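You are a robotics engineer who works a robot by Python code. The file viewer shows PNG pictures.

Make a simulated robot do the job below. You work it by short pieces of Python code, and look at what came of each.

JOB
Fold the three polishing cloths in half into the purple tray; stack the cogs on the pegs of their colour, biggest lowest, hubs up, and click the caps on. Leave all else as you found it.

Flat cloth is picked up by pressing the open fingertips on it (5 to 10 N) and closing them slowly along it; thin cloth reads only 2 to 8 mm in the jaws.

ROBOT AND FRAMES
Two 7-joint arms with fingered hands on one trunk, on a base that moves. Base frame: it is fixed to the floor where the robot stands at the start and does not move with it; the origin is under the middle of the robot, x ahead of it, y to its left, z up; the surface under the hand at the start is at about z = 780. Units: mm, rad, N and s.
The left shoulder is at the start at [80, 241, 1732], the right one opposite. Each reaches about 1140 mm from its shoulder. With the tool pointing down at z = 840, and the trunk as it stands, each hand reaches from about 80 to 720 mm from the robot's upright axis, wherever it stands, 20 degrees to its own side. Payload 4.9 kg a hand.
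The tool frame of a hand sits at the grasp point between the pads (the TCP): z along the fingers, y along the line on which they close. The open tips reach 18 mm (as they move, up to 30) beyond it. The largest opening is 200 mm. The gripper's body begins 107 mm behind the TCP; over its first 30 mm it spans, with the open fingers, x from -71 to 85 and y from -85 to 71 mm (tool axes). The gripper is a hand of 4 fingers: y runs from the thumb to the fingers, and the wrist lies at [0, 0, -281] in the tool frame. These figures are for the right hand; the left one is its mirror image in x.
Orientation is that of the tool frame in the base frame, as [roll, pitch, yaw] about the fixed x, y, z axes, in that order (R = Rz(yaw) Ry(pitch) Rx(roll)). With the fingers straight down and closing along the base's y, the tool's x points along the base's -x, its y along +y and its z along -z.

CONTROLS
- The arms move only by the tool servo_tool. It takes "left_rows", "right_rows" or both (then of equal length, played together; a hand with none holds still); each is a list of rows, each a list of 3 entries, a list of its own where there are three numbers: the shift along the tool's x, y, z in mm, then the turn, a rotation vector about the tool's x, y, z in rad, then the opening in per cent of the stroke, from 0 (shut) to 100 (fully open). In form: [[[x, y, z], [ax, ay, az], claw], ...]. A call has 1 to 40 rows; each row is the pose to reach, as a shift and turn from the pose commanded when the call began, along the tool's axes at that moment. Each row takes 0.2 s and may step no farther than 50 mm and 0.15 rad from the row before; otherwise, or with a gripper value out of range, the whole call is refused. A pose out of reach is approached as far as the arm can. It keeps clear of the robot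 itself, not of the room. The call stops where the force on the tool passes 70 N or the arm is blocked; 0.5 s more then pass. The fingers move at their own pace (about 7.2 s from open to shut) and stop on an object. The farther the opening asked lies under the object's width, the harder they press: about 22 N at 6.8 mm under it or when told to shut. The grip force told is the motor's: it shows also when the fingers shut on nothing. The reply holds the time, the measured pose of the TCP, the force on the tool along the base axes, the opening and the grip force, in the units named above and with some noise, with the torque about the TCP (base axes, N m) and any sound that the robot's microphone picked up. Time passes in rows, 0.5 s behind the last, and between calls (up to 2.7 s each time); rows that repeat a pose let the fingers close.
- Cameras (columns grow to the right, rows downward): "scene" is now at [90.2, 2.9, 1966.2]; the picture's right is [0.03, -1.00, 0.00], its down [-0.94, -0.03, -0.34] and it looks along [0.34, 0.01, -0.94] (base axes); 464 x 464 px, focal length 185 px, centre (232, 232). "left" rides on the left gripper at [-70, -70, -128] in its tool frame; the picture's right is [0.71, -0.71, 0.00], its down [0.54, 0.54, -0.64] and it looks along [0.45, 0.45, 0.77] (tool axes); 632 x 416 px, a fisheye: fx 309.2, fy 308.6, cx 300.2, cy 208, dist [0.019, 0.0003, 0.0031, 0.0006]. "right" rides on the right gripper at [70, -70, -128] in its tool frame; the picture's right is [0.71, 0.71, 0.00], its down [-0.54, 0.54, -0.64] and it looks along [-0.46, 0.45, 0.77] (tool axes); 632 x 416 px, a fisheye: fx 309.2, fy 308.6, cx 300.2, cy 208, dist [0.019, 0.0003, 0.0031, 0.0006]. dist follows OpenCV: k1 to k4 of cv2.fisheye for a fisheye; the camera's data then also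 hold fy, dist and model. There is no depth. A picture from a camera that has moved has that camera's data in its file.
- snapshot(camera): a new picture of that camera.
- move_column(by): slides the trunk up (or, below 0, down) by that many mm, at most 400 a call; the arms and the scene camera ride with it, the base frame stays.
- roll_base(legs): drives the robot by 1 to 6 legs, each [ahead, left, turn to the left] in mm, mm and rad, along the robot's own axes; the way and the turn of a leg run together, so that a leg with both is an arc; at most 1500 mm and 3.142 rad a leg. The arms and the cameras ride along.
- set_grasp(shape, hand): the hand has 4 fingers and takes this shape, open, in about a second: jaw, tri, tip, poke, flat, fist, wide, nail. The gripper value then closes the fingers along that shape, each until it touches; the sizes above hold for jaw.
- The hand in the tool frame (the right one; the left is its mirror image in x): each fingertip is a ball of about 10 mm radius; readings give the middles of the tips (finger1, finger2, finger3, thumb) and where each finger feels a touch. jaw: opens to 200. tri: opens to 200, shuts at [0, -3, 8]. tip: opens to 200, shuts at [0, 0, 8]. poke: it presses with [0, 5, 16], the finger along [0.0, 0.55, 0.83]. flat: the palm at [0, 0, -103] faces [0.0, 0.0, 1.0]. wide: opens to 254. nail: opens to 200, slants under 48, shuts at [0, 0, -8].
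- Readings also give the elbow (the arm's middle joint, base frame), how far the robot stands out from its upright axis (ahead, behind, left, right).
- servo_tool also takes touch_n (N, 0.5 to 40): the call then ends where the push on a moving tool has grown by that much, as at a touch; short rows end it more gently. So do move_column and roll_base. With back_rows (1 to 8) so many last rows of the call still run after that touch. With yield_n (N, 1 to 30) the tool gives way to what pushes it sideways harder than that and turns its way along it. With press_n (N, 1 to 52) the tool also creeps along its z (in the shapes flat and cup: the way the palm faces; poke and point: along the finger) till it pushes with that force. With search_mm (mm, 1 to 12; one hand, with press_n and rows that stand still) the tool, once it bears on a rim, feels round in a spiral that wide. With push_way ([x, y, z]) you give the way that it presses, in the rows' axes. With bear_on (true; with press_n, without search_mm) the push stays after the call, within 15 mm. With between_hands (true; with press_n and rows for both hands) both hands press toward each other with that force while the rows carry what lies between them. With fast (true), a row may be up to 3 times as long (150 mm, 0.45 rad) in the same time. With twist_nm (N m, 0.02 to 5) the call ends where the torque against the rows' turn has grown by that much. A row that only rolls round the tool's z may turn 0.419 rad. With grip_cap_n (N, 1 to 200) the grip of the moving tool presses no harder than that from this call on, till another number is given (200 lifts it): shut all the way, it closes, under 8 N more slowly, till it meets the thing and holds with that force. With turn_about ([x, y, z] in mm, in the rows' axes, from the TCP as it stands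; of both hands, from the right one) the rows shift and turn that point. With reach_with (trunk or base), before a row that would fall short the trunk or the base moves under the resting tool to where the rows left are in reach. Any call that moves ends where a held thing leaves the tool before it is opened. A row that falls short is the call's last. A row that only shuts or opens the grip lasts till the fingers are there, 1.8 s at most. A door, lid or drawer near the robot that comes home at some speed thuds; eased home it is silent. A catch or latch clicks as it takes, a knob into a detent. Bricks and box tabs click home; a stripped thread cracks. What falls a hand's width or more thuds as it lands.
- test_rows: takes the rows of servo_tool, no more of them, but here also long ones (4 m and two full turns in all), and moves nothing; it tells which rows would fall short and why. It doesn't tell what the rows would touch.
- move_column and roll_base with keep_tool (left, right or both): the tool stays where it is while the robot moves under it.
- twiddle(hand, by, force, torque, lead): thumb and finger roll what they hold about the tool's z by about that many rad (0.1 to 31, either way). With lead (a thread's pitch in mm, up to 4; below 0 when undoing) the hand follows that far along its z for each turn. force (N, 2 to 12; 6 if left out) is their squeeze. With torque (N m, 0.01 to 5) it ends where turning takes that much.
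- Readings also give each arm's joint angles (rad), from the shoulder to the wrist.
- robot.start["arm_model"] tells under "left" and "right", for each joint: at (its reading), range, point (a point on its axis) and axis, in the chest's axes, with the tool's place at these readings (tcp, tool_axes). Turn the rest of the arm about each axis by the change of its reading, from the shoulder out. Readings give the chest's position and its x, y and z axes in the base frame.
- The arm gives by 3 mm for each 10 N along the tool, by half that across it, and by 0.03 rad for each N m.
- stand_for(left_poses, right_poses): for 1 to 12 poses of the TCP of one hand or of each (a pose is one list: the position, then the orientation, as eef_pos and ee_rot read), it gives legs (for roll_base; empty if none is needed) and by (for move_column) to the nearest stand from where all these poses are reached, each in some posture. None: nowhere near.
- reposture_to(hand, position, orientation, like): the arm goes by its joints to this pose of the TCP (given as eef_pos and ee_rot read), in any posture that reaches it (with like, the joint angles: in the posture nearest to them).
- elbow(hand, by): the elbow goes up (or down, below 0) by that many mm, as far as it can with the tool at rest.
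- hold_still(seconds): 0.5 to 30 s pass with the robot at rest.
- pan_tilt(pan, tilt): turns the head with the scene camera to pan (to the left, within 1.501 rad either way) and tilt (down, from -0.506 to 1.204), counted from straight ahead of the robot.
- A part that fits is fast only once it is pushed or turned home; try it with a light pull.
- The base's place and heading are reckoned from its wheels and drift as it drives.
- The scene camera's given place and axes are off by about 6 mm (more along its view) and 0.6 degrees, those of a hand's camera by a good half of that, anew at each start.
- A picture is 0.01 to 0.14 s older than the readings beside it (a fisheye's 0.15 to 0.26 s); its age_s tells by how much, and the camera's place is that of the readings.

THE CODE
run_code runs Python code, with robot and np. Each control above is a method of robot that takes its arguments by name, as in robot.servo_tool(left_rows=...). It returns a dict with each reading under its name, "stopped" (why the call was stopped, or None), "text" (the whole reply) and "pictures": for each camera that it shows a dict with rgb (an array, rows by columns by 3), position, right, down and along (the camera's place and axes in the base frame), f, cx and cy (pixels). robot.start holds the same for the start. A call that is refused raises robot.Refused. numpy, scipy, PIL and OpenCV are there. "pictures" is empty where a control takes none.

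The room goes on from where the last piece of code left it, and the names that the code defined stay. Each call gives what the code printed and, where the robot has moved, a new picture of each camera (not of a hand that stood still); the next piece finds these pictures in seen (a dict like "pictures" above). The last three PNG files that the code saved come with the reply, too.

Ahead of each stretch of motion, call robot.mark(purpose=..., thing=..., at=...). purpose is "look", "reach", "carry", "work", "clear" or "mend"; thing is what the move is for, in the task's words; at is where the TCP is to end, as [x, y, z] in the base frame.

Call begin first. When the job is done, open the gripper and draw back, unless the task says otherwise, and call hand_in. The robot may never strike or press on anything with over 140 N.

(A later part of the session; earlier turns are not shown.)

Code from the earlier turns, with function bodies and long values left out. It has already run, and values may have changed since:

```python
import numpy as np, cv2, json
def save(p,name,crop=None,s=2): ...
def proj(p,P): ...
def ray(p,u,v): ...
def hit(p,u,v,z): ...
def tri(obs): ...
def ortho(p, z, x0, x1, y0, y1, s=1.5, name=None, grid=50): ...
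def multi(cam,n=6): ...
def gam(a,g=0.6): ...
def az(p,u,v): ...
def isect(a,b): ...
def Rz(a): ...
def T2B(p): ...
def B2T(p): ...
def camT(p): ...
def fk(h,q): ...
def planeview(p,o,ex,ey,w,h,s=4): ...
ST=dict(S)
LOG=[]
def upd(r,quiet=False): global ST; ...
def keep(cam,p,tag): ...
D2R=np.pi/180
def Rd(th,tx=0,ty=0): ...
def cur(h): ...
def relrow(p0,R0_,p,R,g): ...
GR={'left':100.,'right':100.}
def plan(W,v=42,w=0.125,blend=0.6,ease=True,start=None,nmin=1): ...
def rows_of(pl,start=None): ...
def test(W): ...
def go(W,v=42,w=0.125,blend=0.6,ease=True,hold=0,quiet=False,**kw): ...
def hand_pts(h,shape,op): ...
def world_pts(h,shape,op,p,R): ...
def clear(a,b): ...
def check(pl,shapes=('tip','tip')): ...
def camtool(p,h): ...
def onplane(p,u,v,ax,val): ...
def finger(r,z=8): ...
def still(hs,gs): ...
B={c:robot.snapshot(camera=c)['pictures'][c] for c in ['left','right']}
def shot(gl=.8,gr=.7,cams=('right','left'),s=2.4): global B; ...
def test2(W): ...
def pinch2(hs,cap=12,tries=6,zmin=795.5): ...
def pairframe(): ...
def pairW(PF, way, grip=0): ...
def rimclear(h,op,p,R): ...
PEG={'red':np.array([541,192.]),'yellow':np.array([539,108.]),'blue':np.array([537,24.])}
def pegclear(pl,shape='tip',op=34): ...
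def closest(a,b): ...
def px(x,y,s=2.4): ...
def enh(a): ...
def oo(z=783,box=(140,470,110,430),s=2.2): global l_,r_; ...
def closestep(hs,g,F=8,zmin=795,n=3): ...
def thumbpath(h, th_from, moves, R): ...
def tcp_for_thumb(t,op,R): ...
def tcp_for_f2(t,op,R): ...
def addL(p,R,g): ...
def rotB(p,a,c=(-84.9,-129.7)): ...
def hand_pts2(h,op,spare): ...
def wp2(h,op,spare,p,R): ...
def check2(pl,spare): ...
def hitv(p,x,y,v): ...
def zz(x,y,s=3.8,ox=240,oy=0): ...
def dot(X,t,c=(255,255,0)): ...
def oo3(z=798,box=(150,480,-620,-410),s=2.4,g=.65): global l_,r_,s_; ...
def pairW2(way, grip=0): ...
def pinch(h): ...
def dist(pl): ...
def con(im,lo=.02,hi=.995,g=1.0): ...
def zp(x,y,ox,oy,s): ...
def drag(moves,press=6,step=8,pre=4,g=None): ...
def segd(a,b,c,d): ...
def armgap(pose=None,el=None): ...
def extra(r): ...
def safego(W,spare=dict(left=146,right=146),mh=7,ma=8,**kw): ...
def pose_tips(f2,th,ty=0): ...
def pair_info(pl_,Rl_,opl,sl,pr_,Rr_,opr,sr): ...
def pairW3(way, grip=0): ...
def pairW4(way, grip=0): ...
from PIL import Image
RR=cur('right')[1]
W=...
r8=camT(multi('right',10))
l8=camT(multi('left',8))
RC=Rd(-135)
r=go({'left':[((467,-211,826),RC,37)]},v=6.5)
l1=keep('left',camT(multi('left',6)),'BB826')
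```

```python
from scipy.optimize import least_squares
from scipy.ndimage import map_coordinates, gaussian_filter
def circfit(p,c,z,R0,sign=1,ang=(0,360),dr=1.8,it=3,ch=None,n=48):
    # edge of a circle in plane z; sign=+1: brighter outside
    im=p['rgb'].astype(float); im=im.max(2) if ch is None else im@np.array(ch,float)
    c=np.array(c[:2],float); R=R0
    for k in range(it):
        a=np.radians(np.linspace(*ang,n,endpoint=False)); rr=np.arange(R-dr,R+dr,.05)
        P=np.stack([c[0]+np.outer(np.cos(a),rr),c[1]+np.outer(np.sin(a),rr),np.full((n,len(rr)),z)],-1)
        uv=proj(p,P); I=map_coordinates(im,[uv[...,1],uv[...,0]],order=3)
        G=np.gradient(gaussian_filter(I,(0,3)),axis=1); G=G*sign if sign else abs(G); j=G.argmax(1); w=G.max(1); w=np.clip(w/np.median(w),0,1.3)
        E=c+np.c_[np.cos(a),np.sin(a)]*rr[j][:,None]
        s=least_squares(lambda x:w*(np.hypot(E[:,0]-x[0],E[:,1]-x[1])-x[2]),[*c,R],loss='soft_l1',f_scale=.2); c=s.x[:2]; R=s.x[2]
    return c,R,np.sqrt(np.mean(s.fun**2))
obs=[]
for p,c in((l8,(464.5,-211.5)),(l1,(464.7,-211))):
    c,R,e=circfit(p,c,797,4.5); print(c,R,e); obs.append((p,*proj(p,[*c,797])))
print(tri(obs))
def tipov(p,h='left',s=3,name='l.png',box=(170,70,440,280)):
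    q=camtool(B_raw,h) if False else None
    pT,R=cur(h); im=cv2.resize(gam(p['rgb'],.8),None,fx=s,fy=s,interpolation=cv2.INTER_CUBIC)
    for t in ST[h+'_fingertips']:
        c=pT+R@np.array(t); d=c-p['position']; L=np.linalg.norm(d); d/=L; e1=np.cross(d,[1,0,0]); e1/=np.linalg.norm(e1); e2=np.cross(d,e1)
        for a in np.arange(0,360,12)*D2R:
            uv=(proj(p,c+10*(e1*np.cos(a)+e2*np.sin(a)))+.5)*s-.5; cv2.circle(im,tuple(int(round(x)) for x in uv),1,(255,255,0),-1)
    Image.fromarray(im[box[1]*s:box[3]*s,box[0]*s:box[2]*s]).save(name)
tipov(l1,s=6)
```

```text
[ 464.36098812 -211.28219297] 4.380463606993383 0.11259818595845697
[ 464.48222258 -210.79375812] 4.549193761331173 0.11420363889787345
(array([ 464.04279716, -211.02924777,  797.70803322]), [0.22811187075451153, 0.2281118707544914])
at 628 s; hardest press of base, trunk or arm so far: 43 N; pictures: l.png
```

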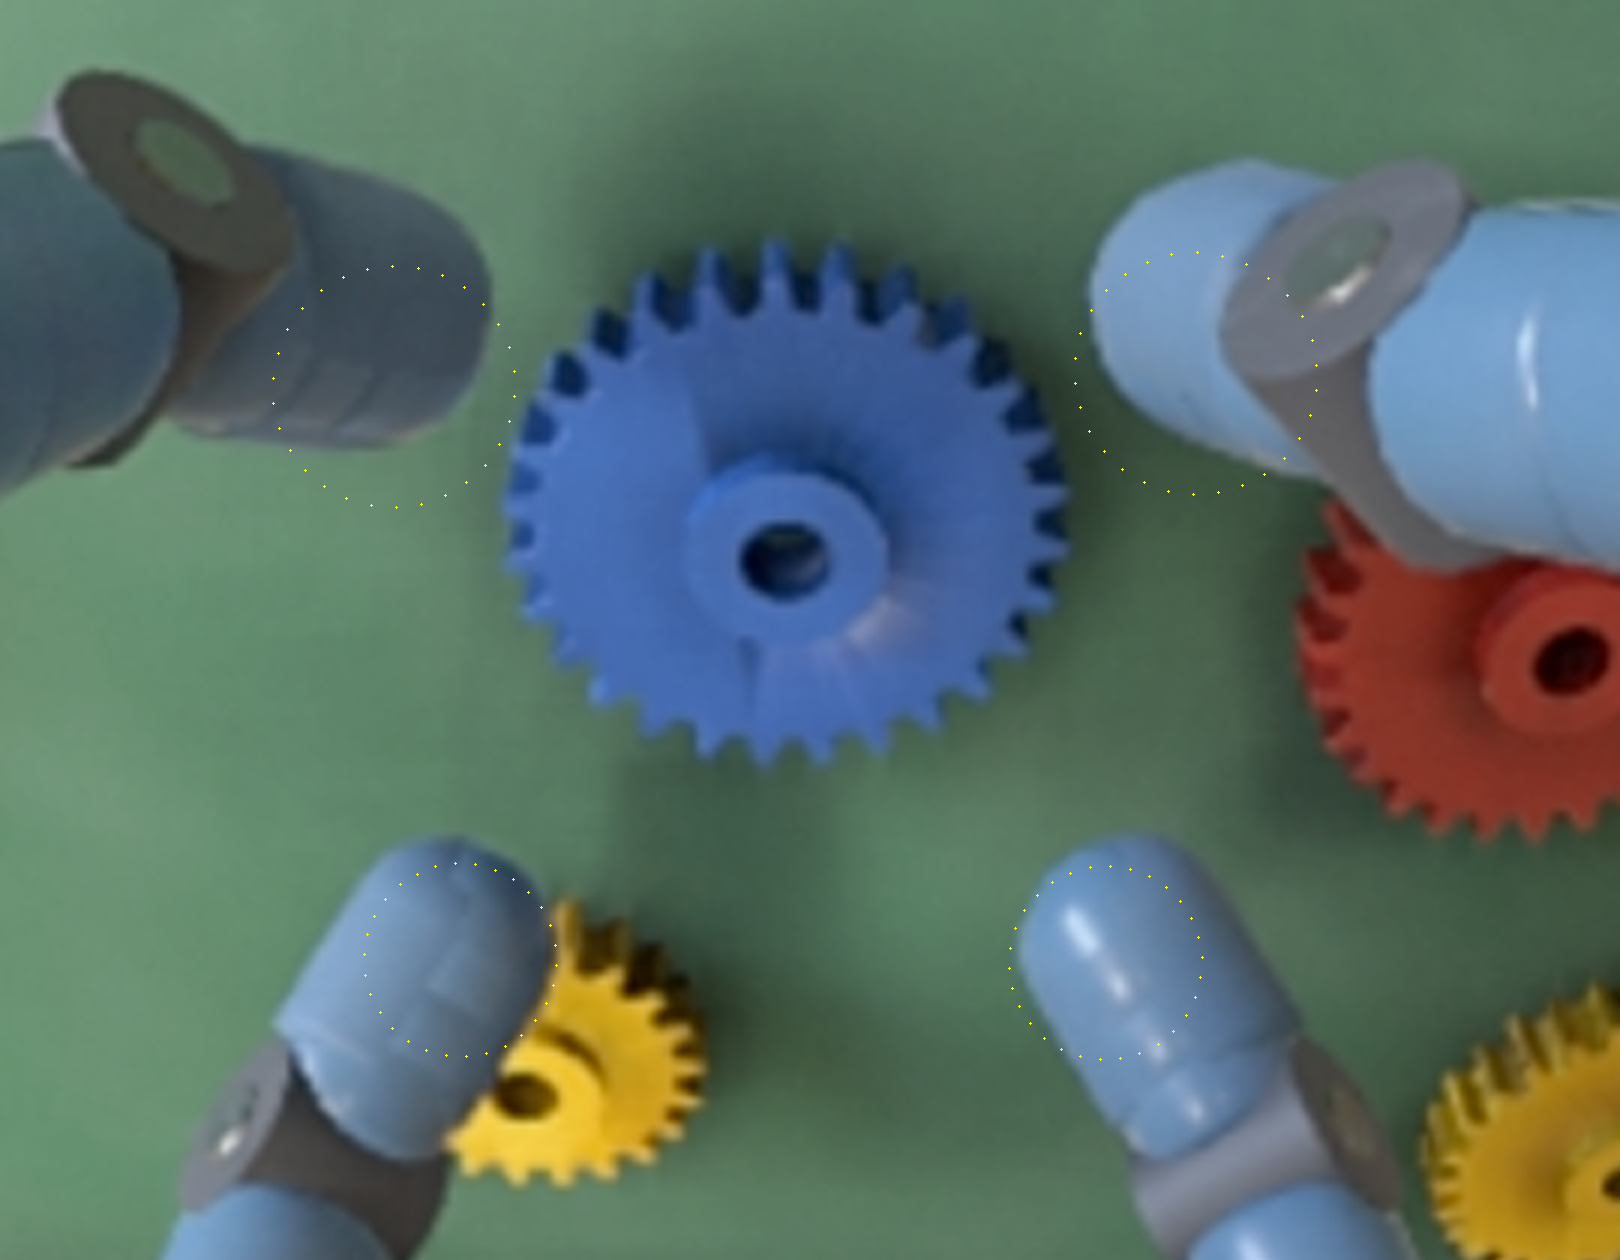

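```python
r=go({'left':[((468.7,-211,802.5),RC,35)]},v=6,touch_n=6); extra(r); print(ST['left_fingertips'],r.get('left_touch'))
if r['stopped'] is None:
    r=upd(robot.servo_tool(**still(['left'],[0]),grip_cap_n=20)); GR['left']=0
    print(r['text'])
l2=keep('left',camT(multi('left',6)),'BBgrip'); tipov(l2,s=6)
```

```text
t=629.6 stopped=None
 left T[ 468.6 -211.   802.6] F[-0.4  0.6  1.1] open 70.0 grip 0.2
 right T[ 104.9 -479.9  975.2] F[ 1.6 -0.3 -1.7] open 28.2 grip 0.0
[] armgap 344
[[-45.2, 0.5, 8.4], [0.3, 44.3, 8.2], [43.8, 0.3, 8.0], [-0.3, -43.6, 8.1]] None
t=631.3 stopped=None
 left T[ 469.3 -212.1  805.5] F[-1.2 -0.1  9.1] open 45.9 grip 6.4
 right T[ 104.5 -480.1  975.1] F[ 1.6 -0.3 -1.7] open 28.2 grip 0.1
time_s: 631.3
left_eef_pos: [510.0, -71.6, 805.5]
left_ee_rot: [-3.142, -0.005, 1.07]
left_ft_force: [-1.1, -0.4, 9.1]
left_mean force: [-0.28, -0.21, 2.95]
left_ft_torque: [-0.27, -0.09, 0.0]
left_opening: 45.9
left_gripper_force: 6.4
left_shape: jaw
left_fingertips: [[-29.8, -0.6, 7.3], [-0.9, 31.1, 6.3], [30.7, 0.1, 6.5], [0.5, -28.8, 7.4]]
left_touch: [[-25.7, -1.2, 15.9], [-4.5, 27.6, 17.0], [29.6, 2.4, 16.0], [0.2, -27.1, 16.0]]
left_joint angles: [0.62, 0.171, -0.963, 1.384, 0.136, -1.482, -0.171]
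left_elbow: [120.0, 54.0, 1164.0]
right_eef_pos: [235.3, -431.3, 975.1]
right_ee_rot: [-3.093, -0.016, 0.569]
right_ft_force: [1.6, 0.2, -1.7]
right_mean force: [1.66, 0.2, -1.73]
right_ft_torque: [-0.06, 0.46, -0.12]
right_opening: 28.2
right_gripper_force: 0.1
right_shape: tip
right_fingertips: [[145.9, -0.2, -12.2], [0.1, 24.3, 7.7], [-145.8, 0.2, -12.9], [0.0, -23.6, 7.7]]
right_joint angles: [-0.925, -0.653, 0.476, 2.351, 0.335, -1.731, 1.593]
right_elbow: [-114.0, -662.0, 1223.0]
left joints allow a turn about the tool's z of: [3.84, -3.142]
trunk travel left (down, up): [-618.0, 222.0]
robot x, y, heading: [-57.0, -215.6, -0.001]
stands out: [650.0, 300.0, 350.0, 530.0]
chest position: [-59.5, -217.7, 1600.3]
chest axes: [[1.0, -0.0042, -0.0015], [0.0042, 1.0, 0.0009], [0.0015, -0.001, 1.0]]
head pan, tilt: [0.031, 1.22]
hardest press of base, trunk or arm so far: 43 N
at 631 s; hardest press of base, trunk or arm so far: 43 N; pictures: scene, left, l.png
```

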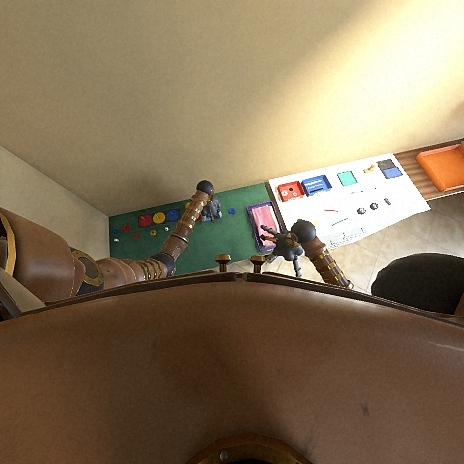

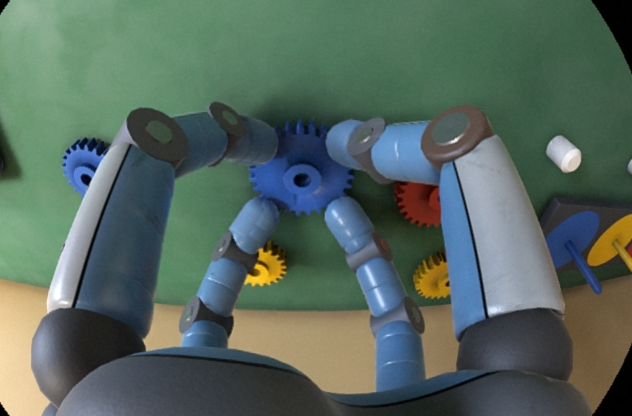

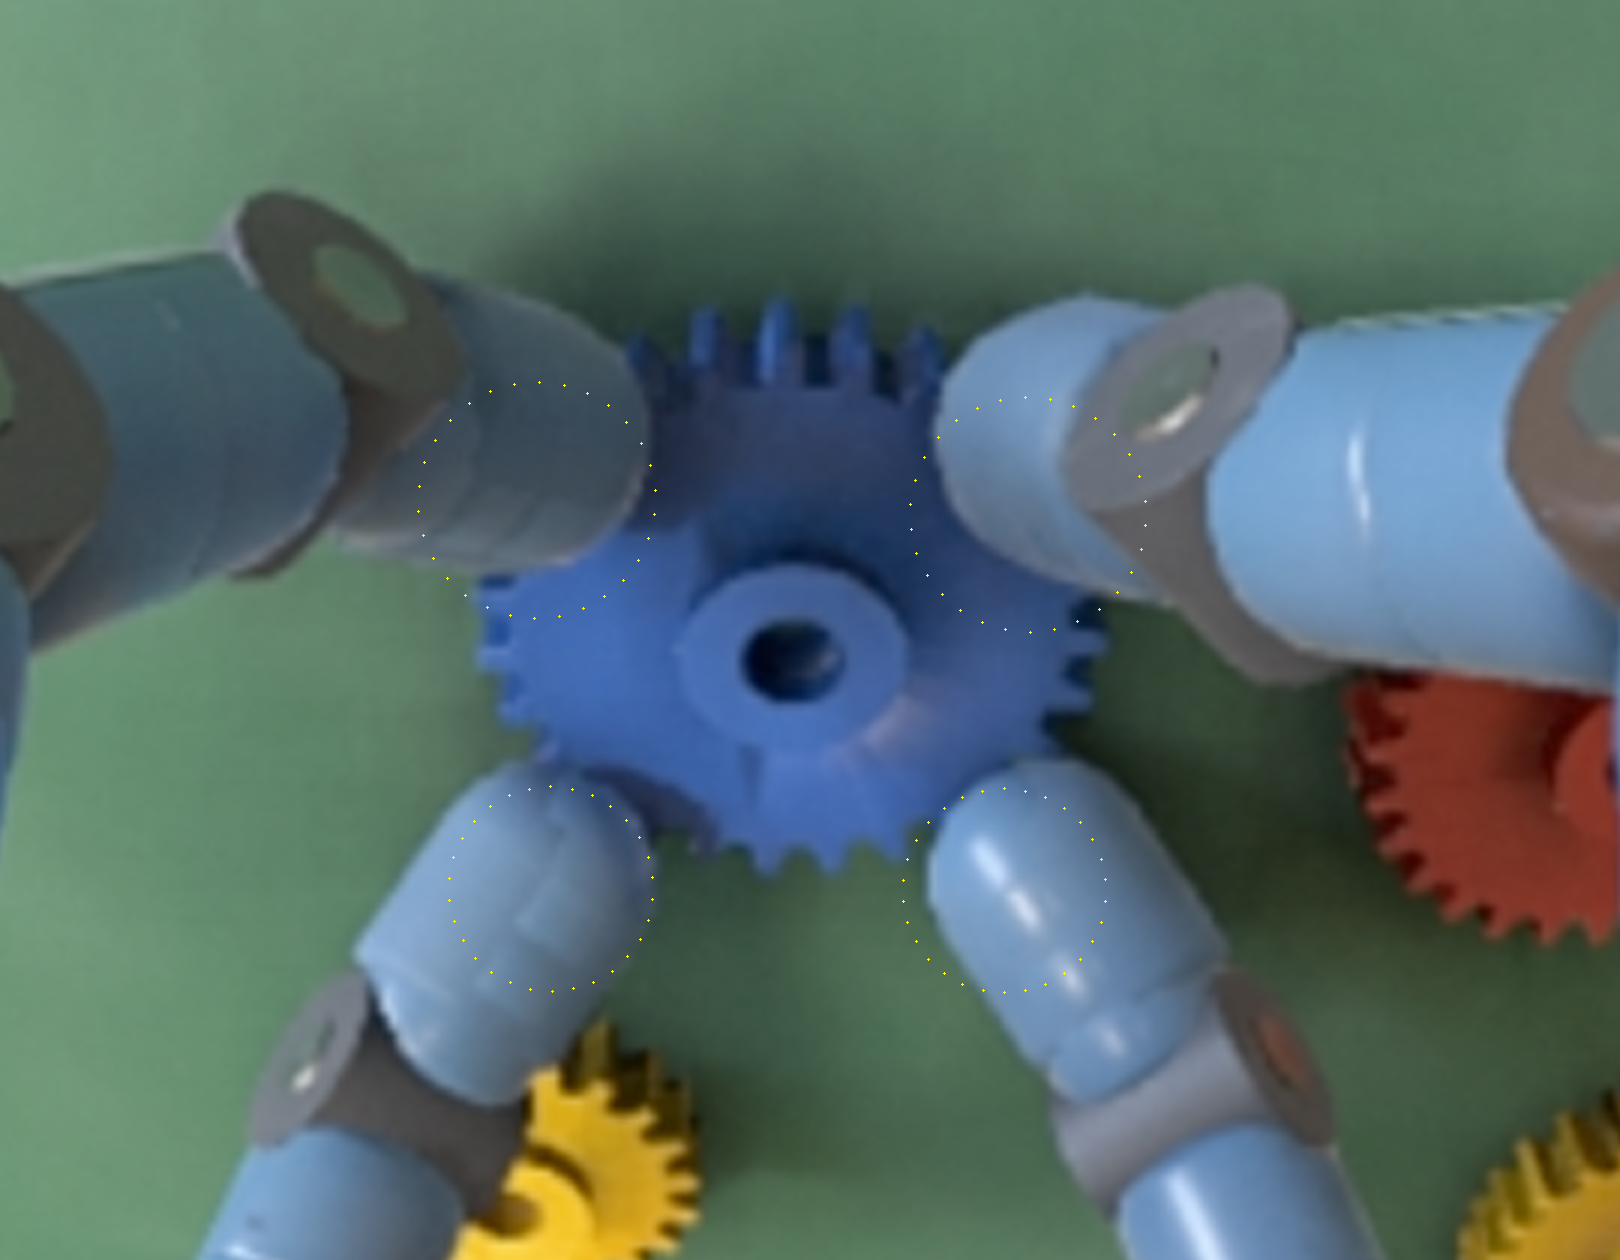

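```python
robot.mark(purpose='mend',thing='big blue cog',at=T2B(np.array([468.5,-211,800.])).tolist())
def cmdrows(h,seq,p0=None,R0=None):
    p,R=cur(h); p=p if p0 is None else np.array(p0,float); R=R if R0 is None else R0
    return [relrow(p,R,q,Rq,g) for q,Rq,g in seq]
# rows count from the pose commanded when the call began
rows=[[[0,0,0],[0,0,0],34.0]]+[[[0,0,z],[0,0,0],34.0] for z in (1.5,3.0,3.7,3.7,3.7)]
r=upd(robot.servo_tool(left_rows=rows)); GR['left']=34
print(ST['left_fingertips'],r.get('left_touch'),r.get('left_mean force'))
l2=keep('left',camT(multi('left',6)),'BBlow'); tipov(l2,s=6)
print(circfit(l2,(464.5,-211),797,4.5))
```

```text
t=634.1 stopped=None
 left T[ 469.6 -211.6  799.7] F[0.3 1.2 4. ] open 67.7 grip 0.1
 right T[ 105.  -480.   975.1] F[ 1.3 -0.4 -1.6] open 28.2 grip 0.1
[[-43.7, -0.9, 7.8], [-0.2, 43.9, 7.5], [44.5, 0.1, 8.3], [0.0, -43.8, 8.1]] [[-41.6, -1.6, 18.8], [-2.1, 42.1, 19.9], None, None] [-0.05, 1.23, 3.94]
(array([ 463.90155541, -210.10715585]), np.float64(4.529429047895348), np.float64(0.06720015714609805))
at 634 s; hardest press of base, trunk or arm so far: 43 N; pictures: scene, left, l.png
```

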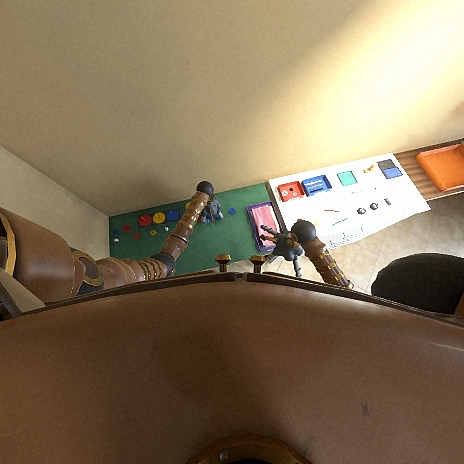

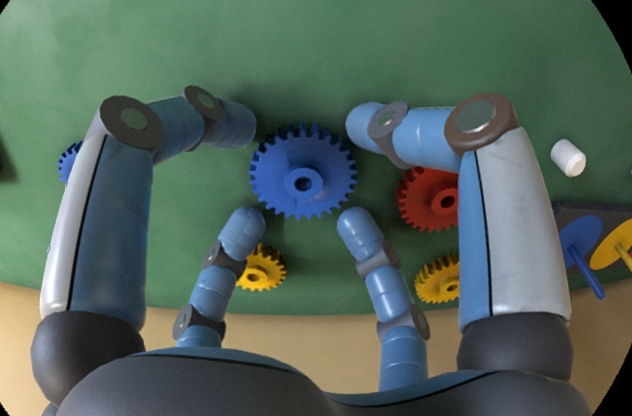

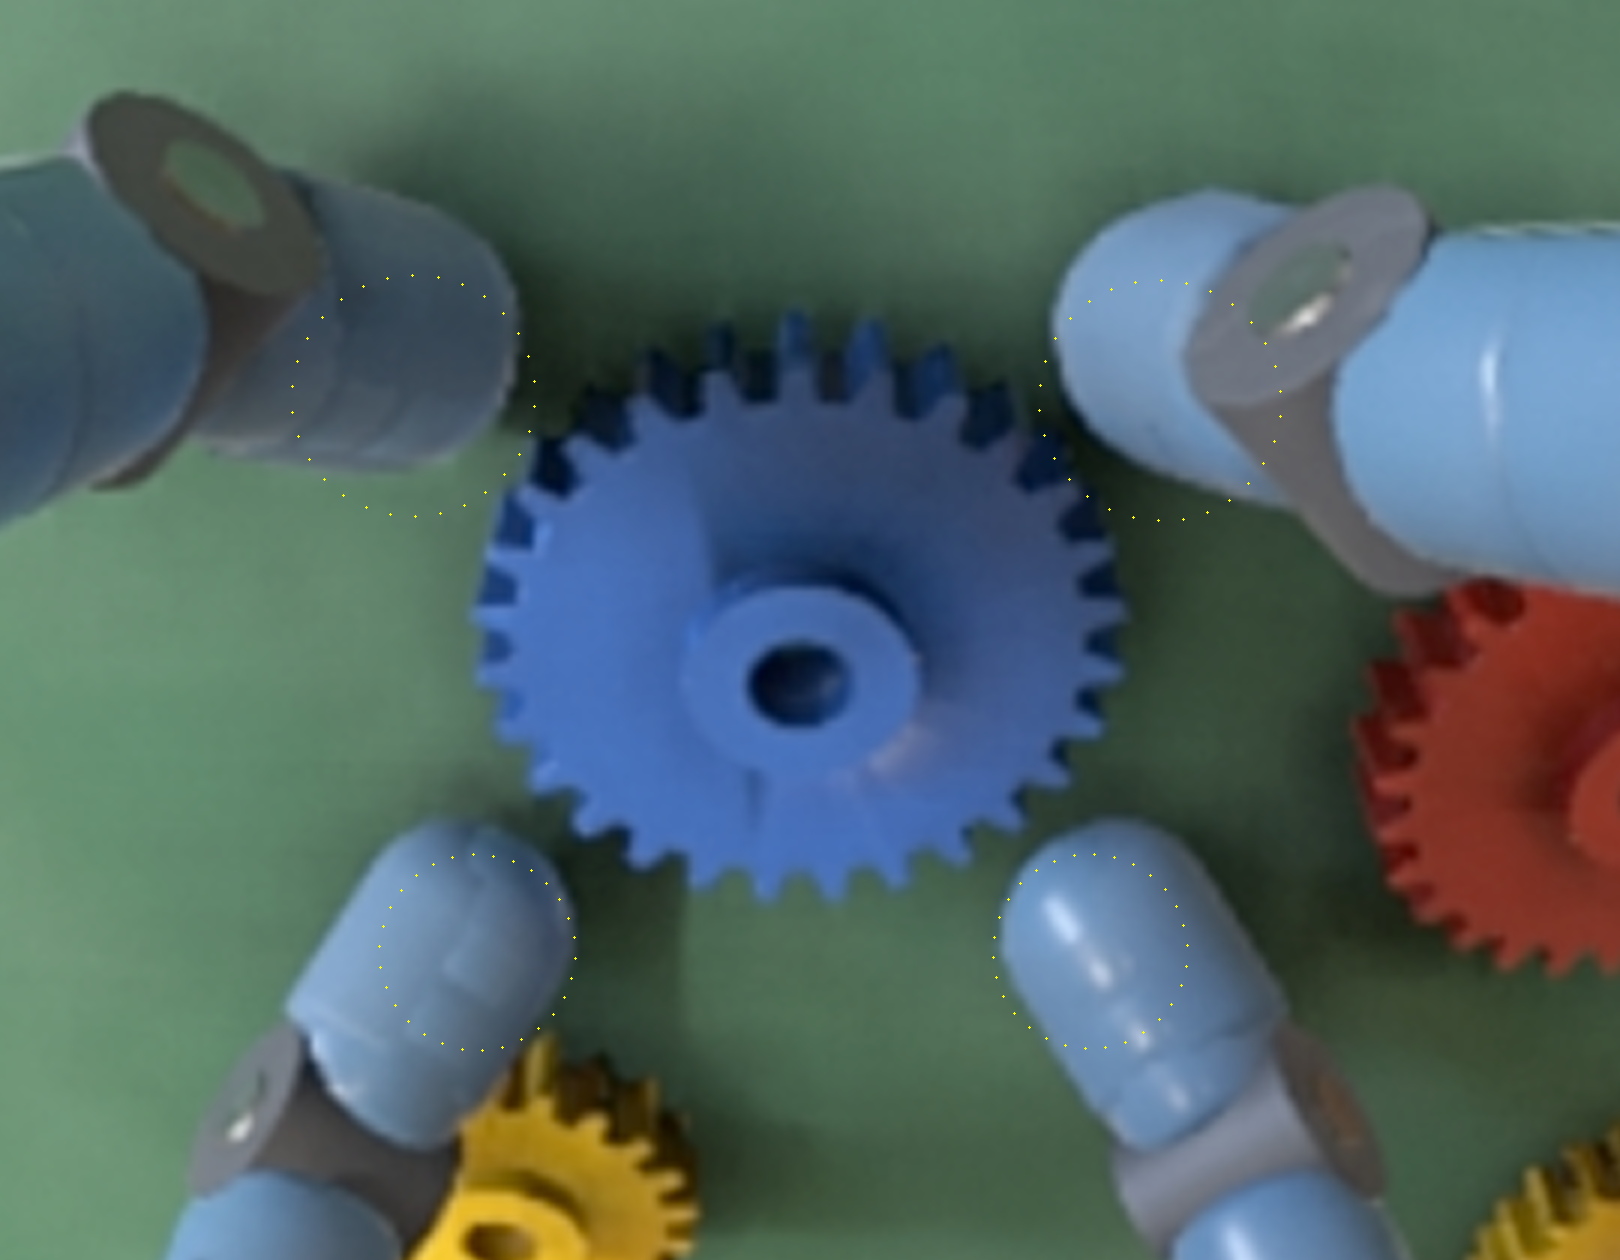

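```python
robot.mark(purpose='reach',thing='big blue cog',at=T2B(np.array([468.5,-211,800.])).tolist())
r=upd(robot.servo_tool(left_rows=[[[0,0,-0.6],[0,0,0],0.0]]*6,grip_cap_n=12)); GR['left']=0
print(ST['left_fingertips'],r.get('left_touch'),r.get('left_mean force'))
l2=keep('left',camT(multi('left',6)),'BBgrip2'); tipov(l2,s=6)
print(circfit(l2,(464.5,-211),797,4.5))
```

```text
t=636.5 stopped=None
 left T[ 469.3 -211.4  800. ] F[ 1.1 -0.7  3.8] open 47.9 grip 12.0
 right T[ 105.  -480.   975.1] F[ 1.3 -0.4 -1.5] open 28.2 grip 0.1
[[-34.4, 1.3, 7.4], [0.1, 36.4, 8.6], [33.9, 1.2, 8.4], [-0.3, -32.3, 7.2]] [[-26.7, 0.0, 9.8], [0.4, 29.6, 9.8], [27.2, 0.1, 9.9], [-0.4, -26.1, 9.2]] [1.22, -0.4, 3.77]
(array([ 464.53613081, -211.84287133]), np.float64(4.597806531313609), np.float64(0.12805820401359413))
at 637 s; hardest press of base, trunk or arm so far: 43 N; pictures: scene, left, l.png
```

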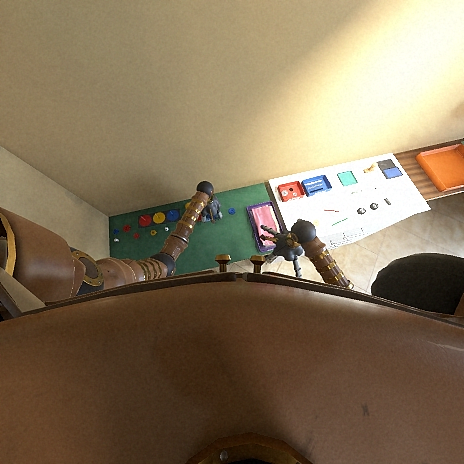

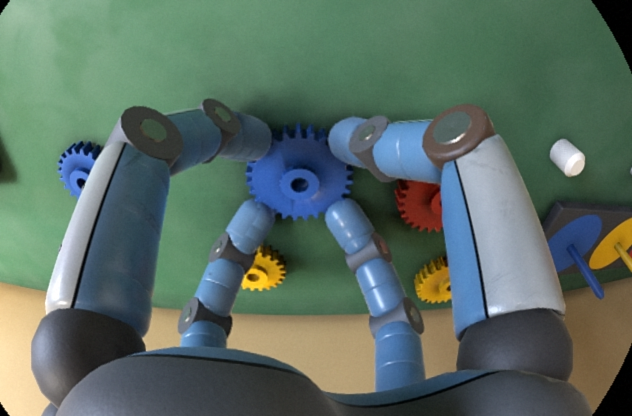

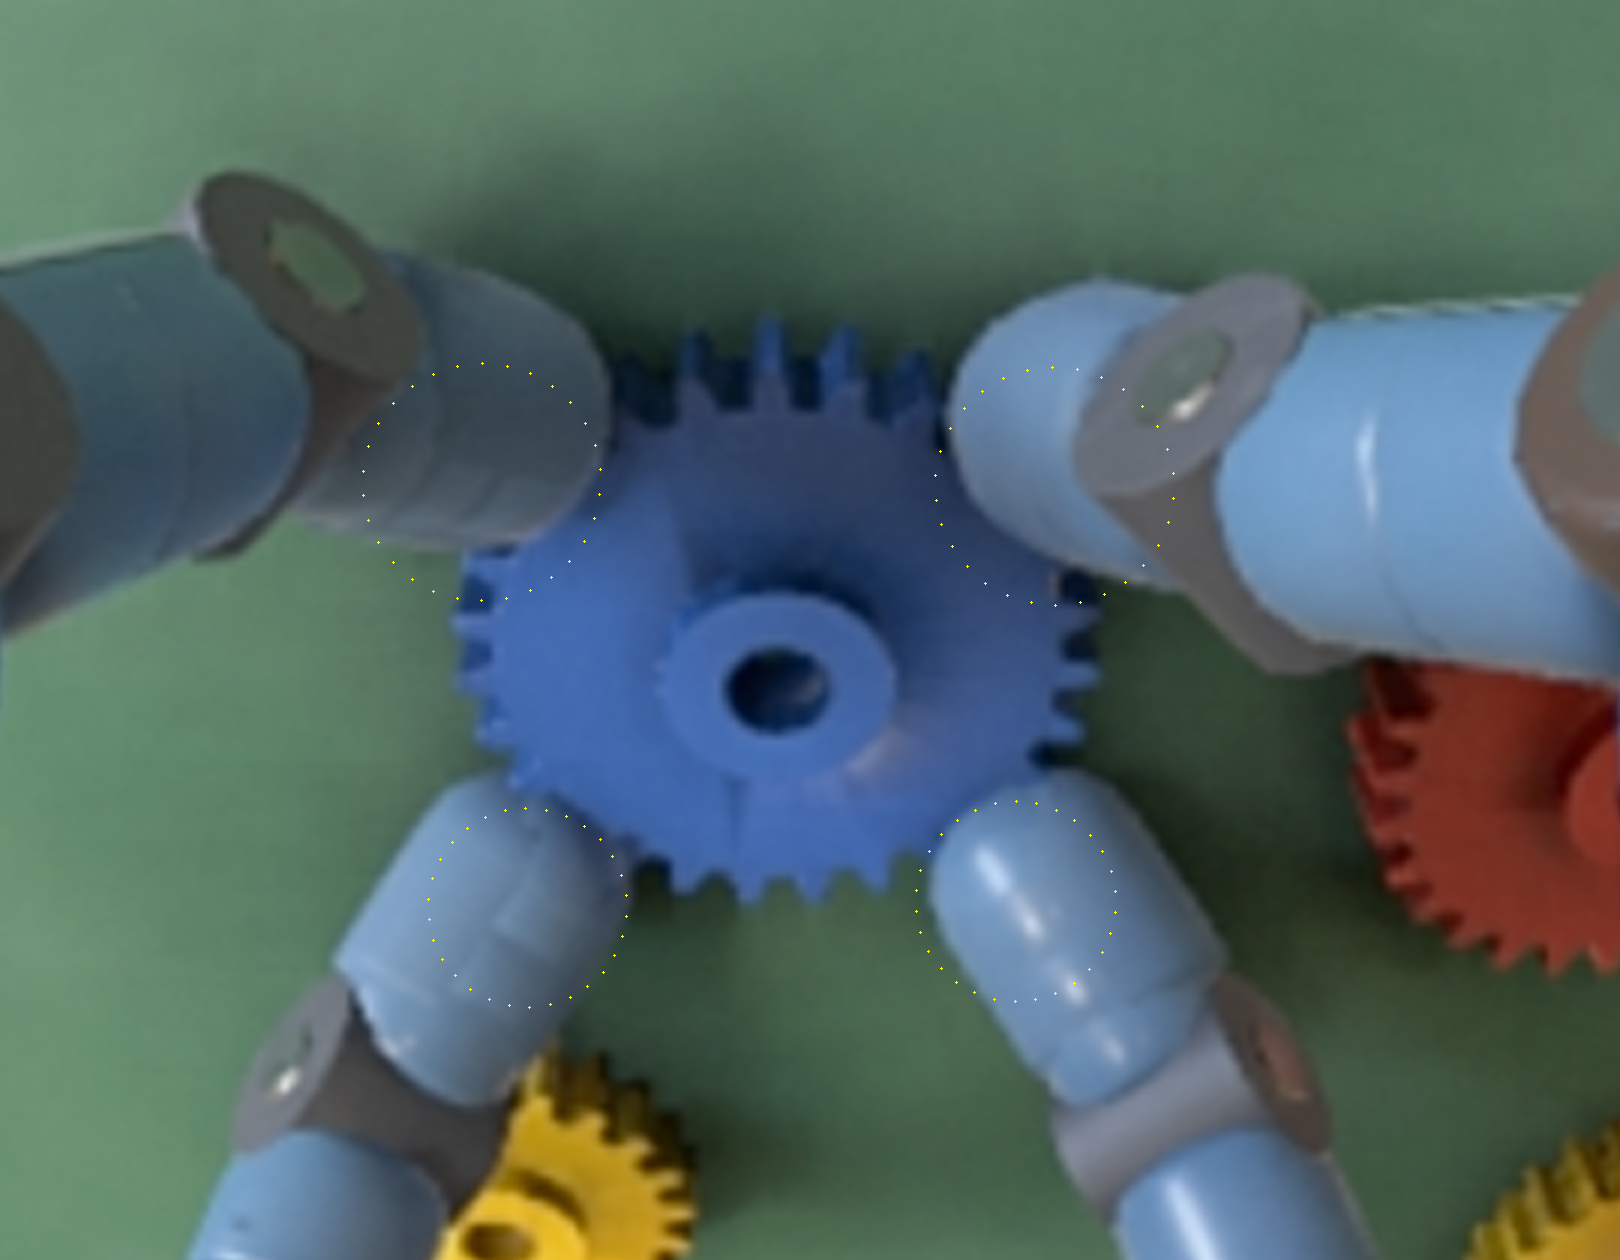

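```python
BIAS=np.array([4.8,-0.5,0])
def at_pose(p,pos):
    q=dict(p); q['position']=np.array(p['position'])+np.array(pos)-cur('left')[0]; return q
im=cv2.resize(gam(l2['rgb'],.8),None,fx=2.4,fy=2.4,interpolation=cv2.INTER_CUBIC)
for k,(pos,col) in enumerate([((522,-30,885),(255,255,0)),((515,-25,885),(255,0,255)),((500,-30,885),(0,255,255)),((530,20,945),(255,0,0)),((505,-45,880),(255,255,255))]):
    q=at_pose(l2,pos)
    for n,c in PEG.items():
        a=(proj(q,np.array([[c[0]-4,c[1],793],[c[0]-4,c[1],850]]))*2.4).astype(int); cv2.line(im,tuple(a[0]),tuple(a[1]),col,3); cv2.putText(im,str(k)+n[0],tuple(a[1]),0,.7,col,2)
Image.fromarray(im).save('l.png')
save(gam(l2['rgb'],.7),'o.png',(530,180,632,310),9)
```

```text
at 637 s; hardest press of base, trunk or arm so far: 43 N; pictures: l.png, o.png
```

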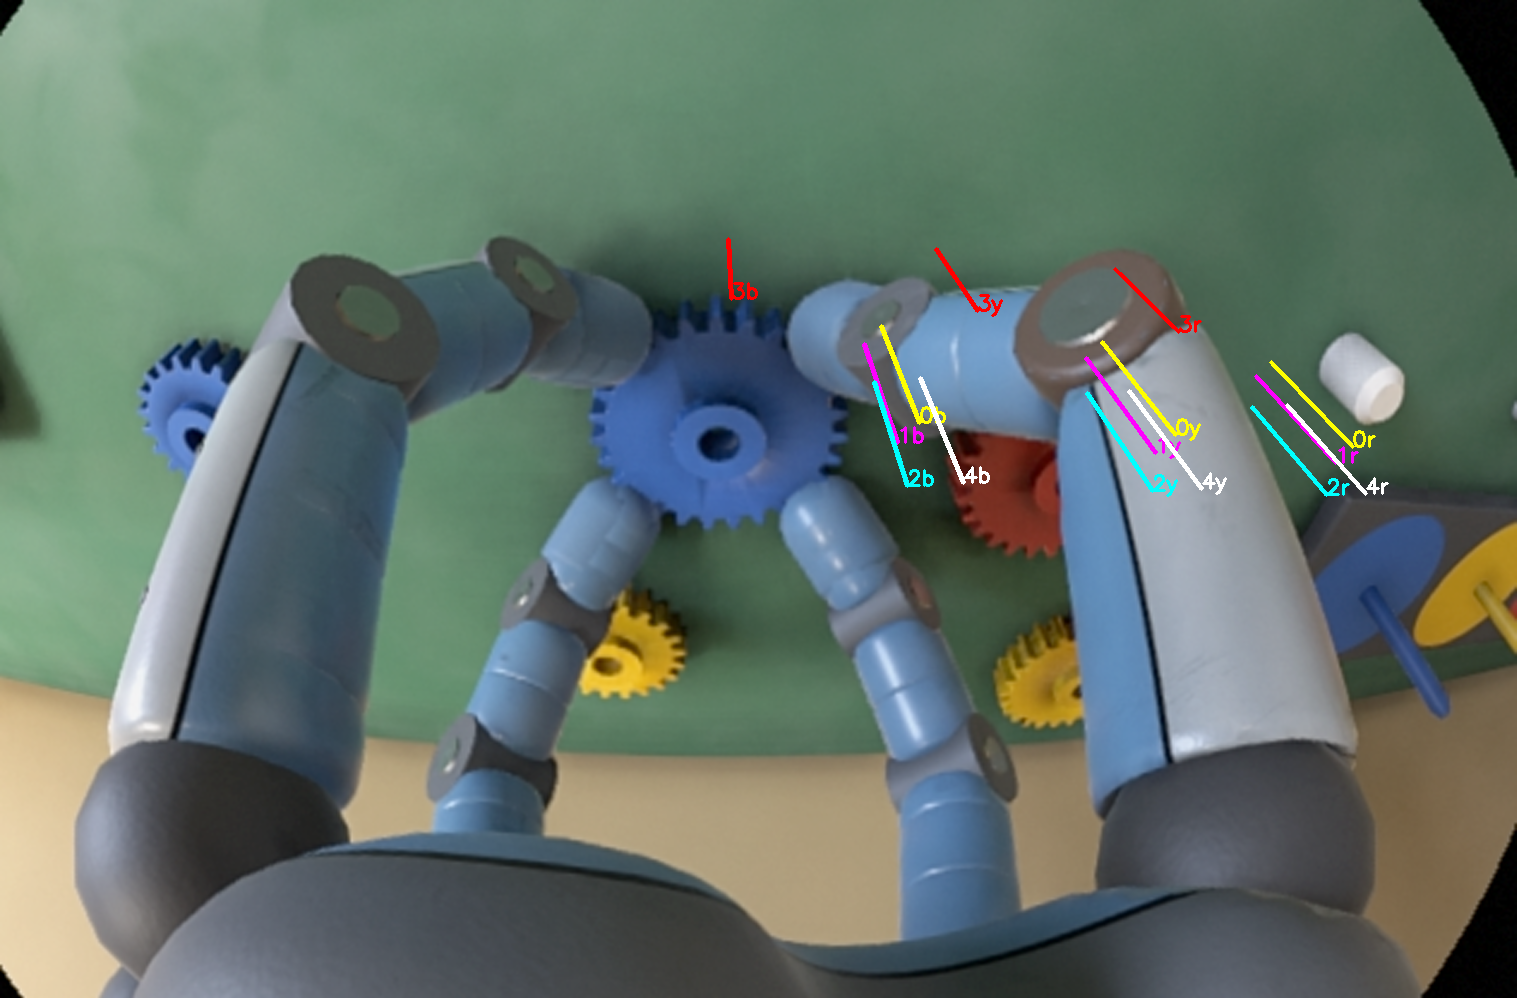

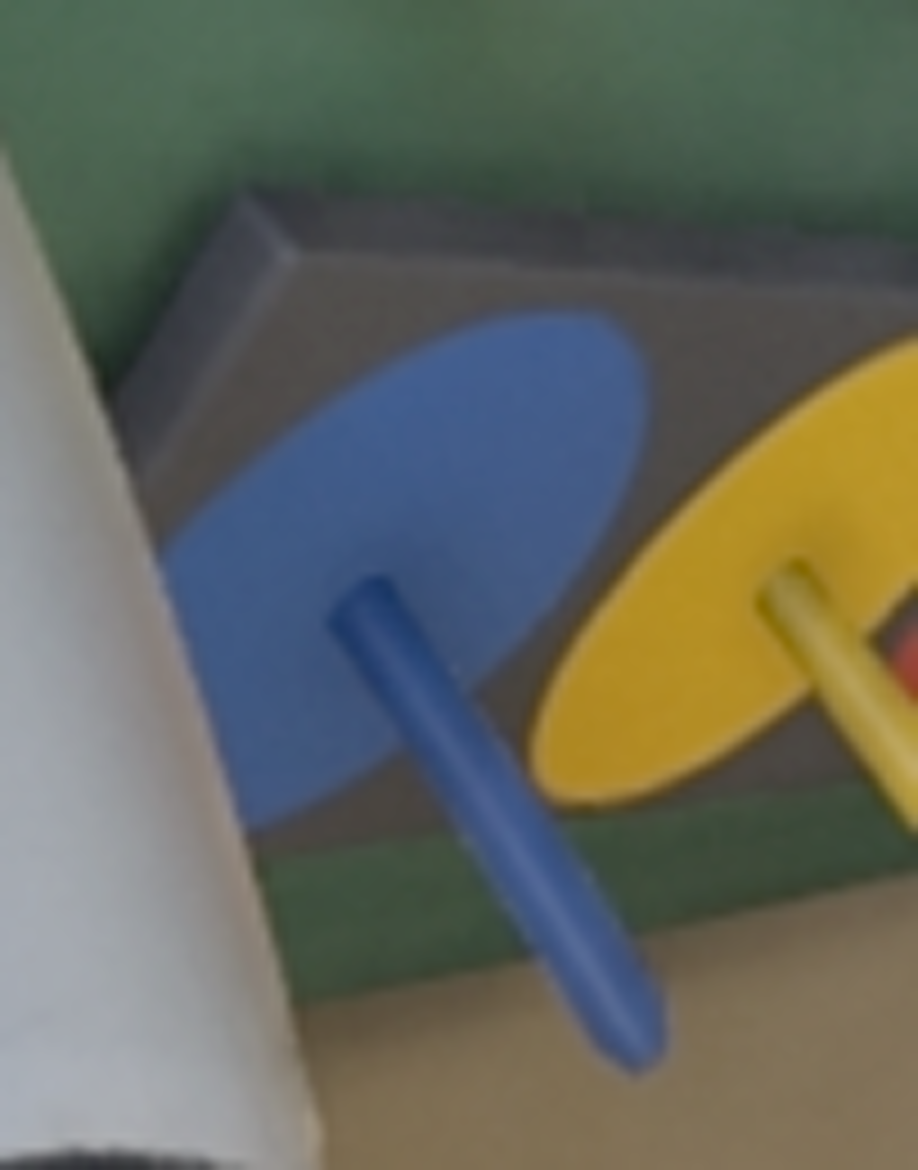

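```python
robot.mark(purpose='carry',thing='big blue cog onto blue peg',at=T2B(np.array([537,24,814.])).tolist())
p,_=cur('left')
r=go({'left':[(p+[0,0,30],RC,0),((478,-150,872),RC,0),((492,-36,882),RC,0)]},v=26); extra(r)
print(ST['left_fingertips'],r.get('left_touch'))
l3=keep('left',camT(multi('left',8)),'BBway'); save(gam(l3['rgb'],.8),'l.png',None,2.4); save(gam(l3['rgb'],.7),'o.png',(250,120,450,260),7)
```

```text
t=639.7 stopped=None
 left T[490.7 -36.4 881. ] F[0.2 0.  0.9] open 47.9 grip 11.8
 right T[ 105.1 -479.6  975.2] F[ 1.3 -0.5 -1.5] open 28.2 grip 0.1
['left_touch: [[-27.0, -0.1, 10.2], [0.3, 28.3, 9.9], [26.8, -0.8, 9.5], [0.9, -25.6, 11.5]]'] armgap 413
[[-34.2, 0.2, 8.4], [-0.3, 35.6, 8.6], [33.8, -0.4, 8.2], [0.4, -32.6, 7.6]] [[-27.0, -0.1, 10.2], [0.3, 28.3, 9.9], [26.8, -0.8, 9.5], [0.9, -25.6, 11.5]]
at 640 s; hardest press of base, trunk or arm so far: 43 N; pictures: scene, left, l.png, o.png
```

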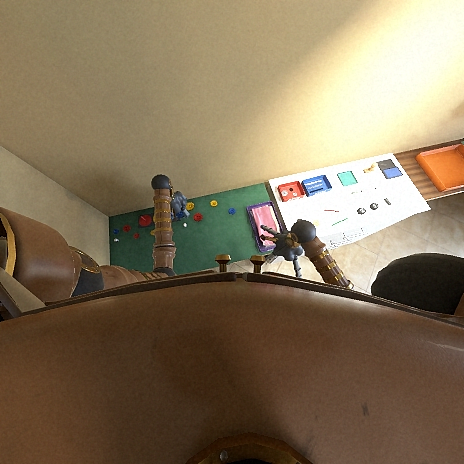

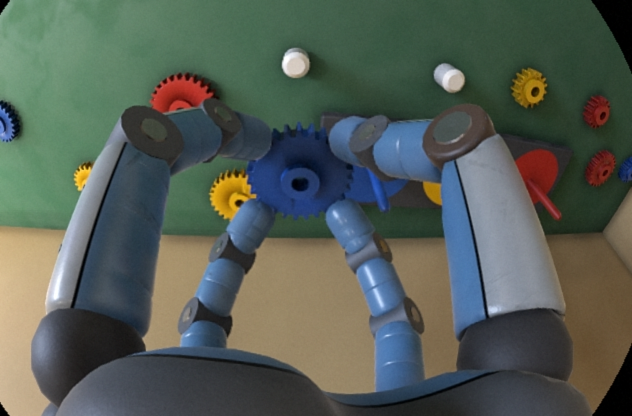

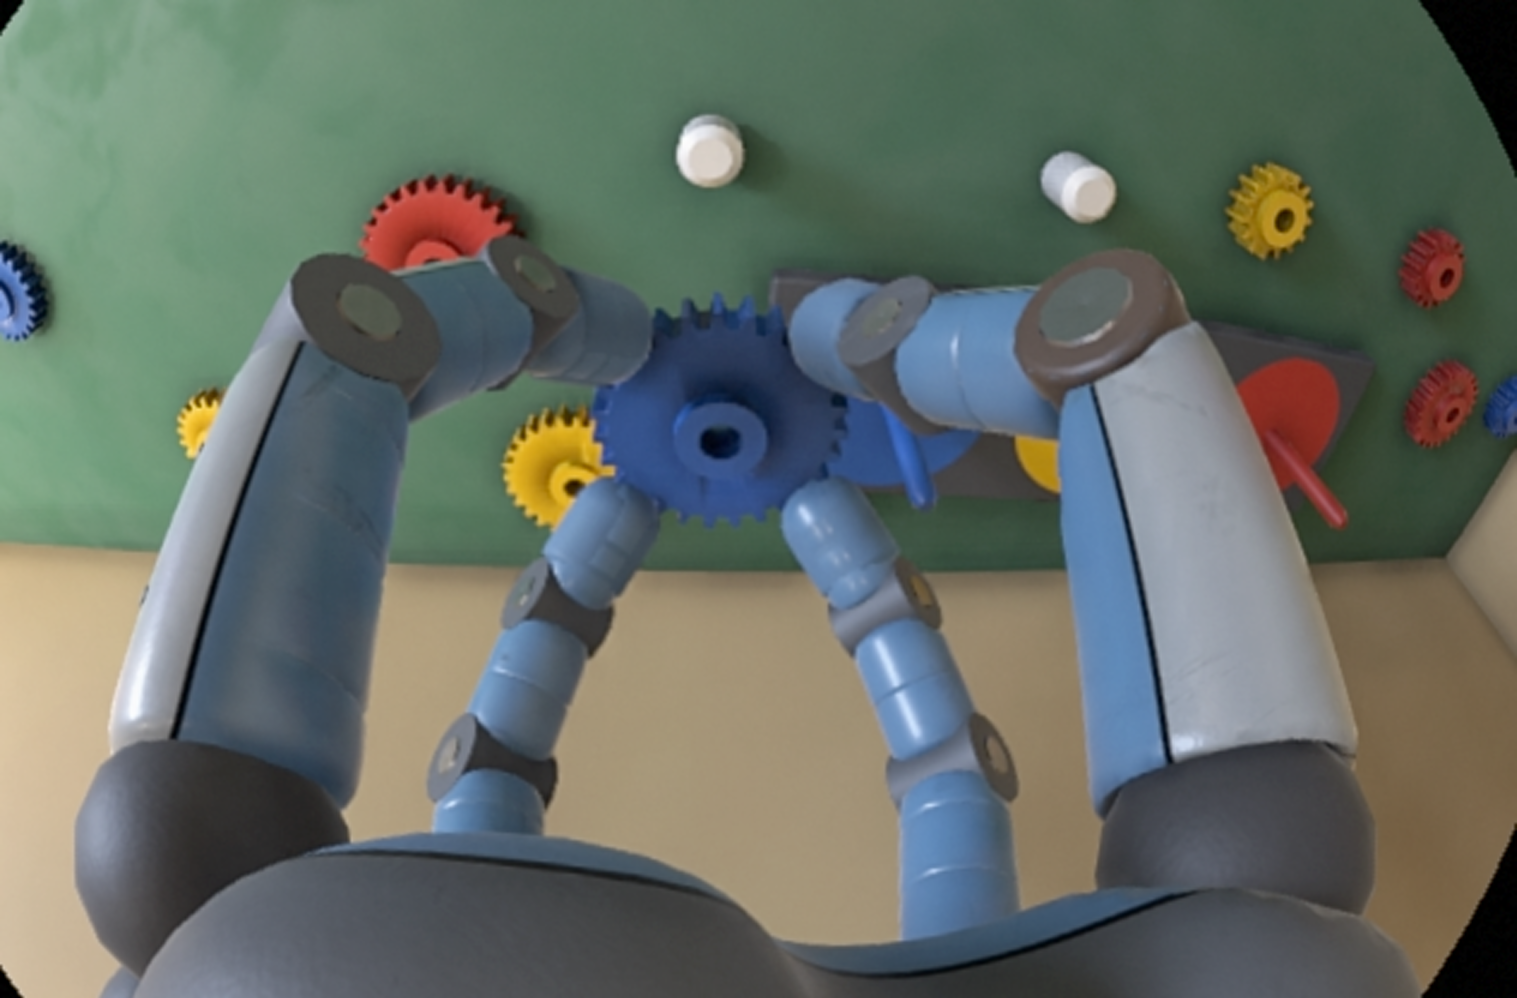

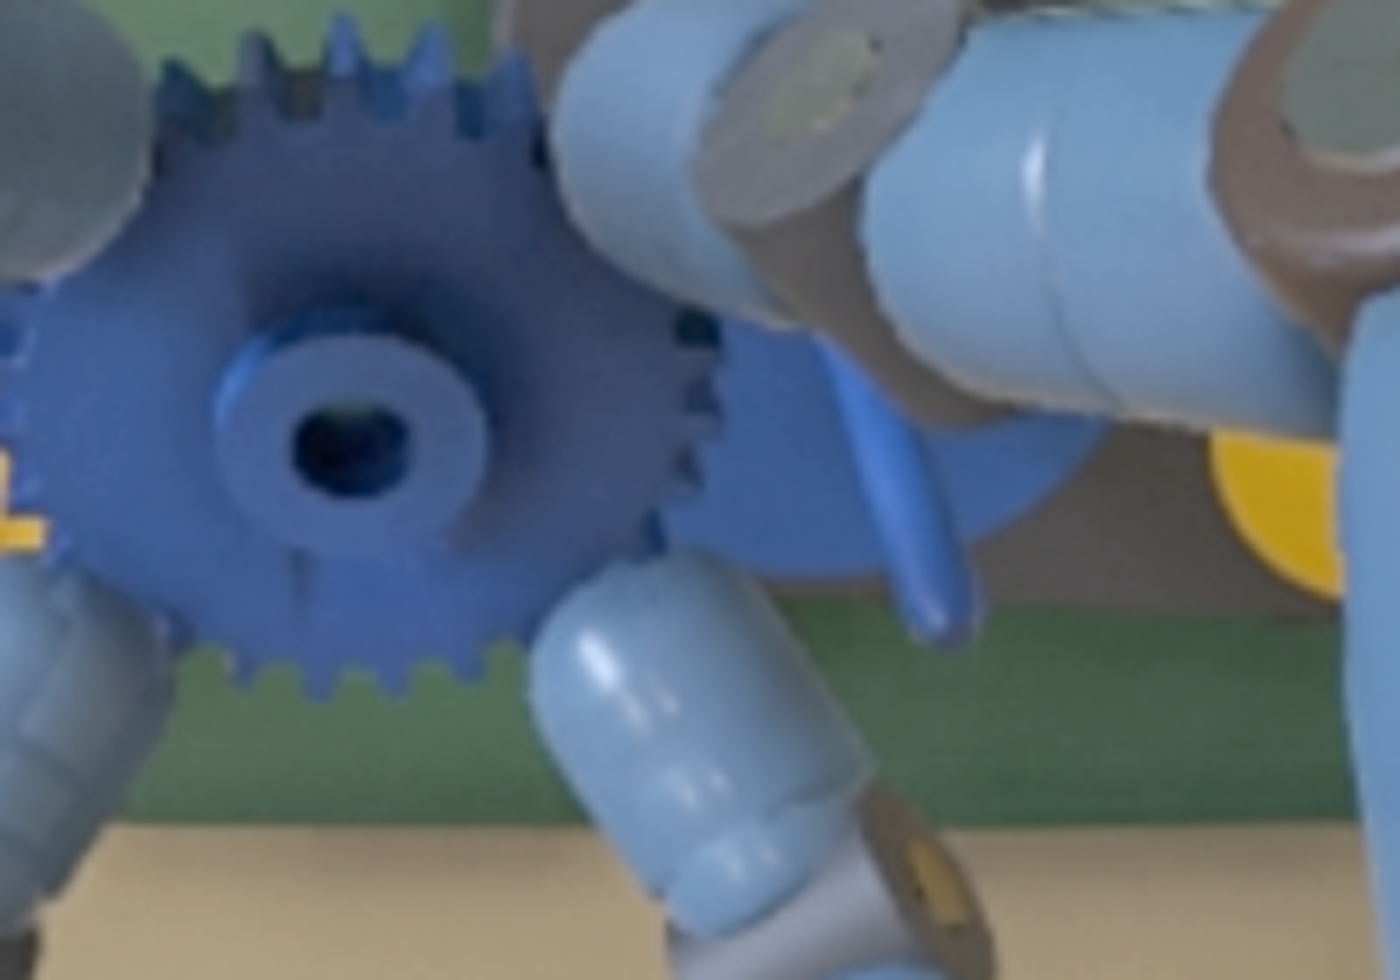

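```python
ps=[robot.snapshot(camera='left')['pictures']['left'] for i in range(5)]
print(np.array([p['position'] for p in ps]).round(2), np.array([p['along'] for p in ps]).round(4))
V={'a':l8,'b':l1,'c':l2,'d':l3,'e':LOG[27]['p']}
def crop_at(p,uv,w=14,s=12,g=.75):
    x,y=int(round(uv[0])),int(round(uv[1])); im=cv2.copyMakeBorder(gam(p['rgb'],g),w,w,w,w,cv2.BORDER_CONSTANT)
    c=cv2.resize(im[y:y+2*w+1,x:x+2*w+1],None,fx=s,fy=s,interpolation=cv2.INTER_CUBIC).copy()
    q=((np.array(uv)-[x-w,y-w]+.5)*s-.5).round().astype(int); cv2.drawMarker(c,tuple(int(t) for t in q),(255,255,255),0,14,1); return c
G0={'BB':(464.4,-211),'BR':(475,-125),'BY':(564,-89),'MY':(543,-245),'MB':(460,-343),'SY':(444,150),'SR':(450,252),'MR':(512,305)}
use={'BB':'ab','BR':'ab','BY':'abd','MY':'abce','MB':'ae','SY':'ad','SR':'d','MR':'d'}
tiles=[]
for n in use:
    for k in use[n]:
        t=crop_at(V[k],proj(V[k],[*G0[n],797]),s=8); cv2.putText(t,n+k,(3,15),0,.6,(255,255,255),1); tiles.append(t)
def sheet(tiles,n=6,name='o.png'):
    while len(tiles)%n: tiles.append(tiles[0]*0)
    Image.fromarray(np.vstack([np.hstack(tiles[i:i+n]) for i in range(0,len(tiles),n)])).save(name)
sheet(tiles)
```

```text
[[ 386.5   75.7 1009.2]
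 [ 386.5   75.7 1009.2]
 [ 386.5   75.7 1009.2]
 [ 386.5   75.7 1009.2]
 [ 386.5   75.7 1009.2]] [[ 0.6159  0.178  -0.7674]
 [ 0.6159  0.178  -0.7674]
 [ 0.6159  0.178  -0.7674]
 [ 0.6159  0.178  -0.7674]
 [ 0.6159  0.178  -0.7674]]
at 640 s; hardest press of base, trunk or arm so far: 43 N; pictures: o.png
```

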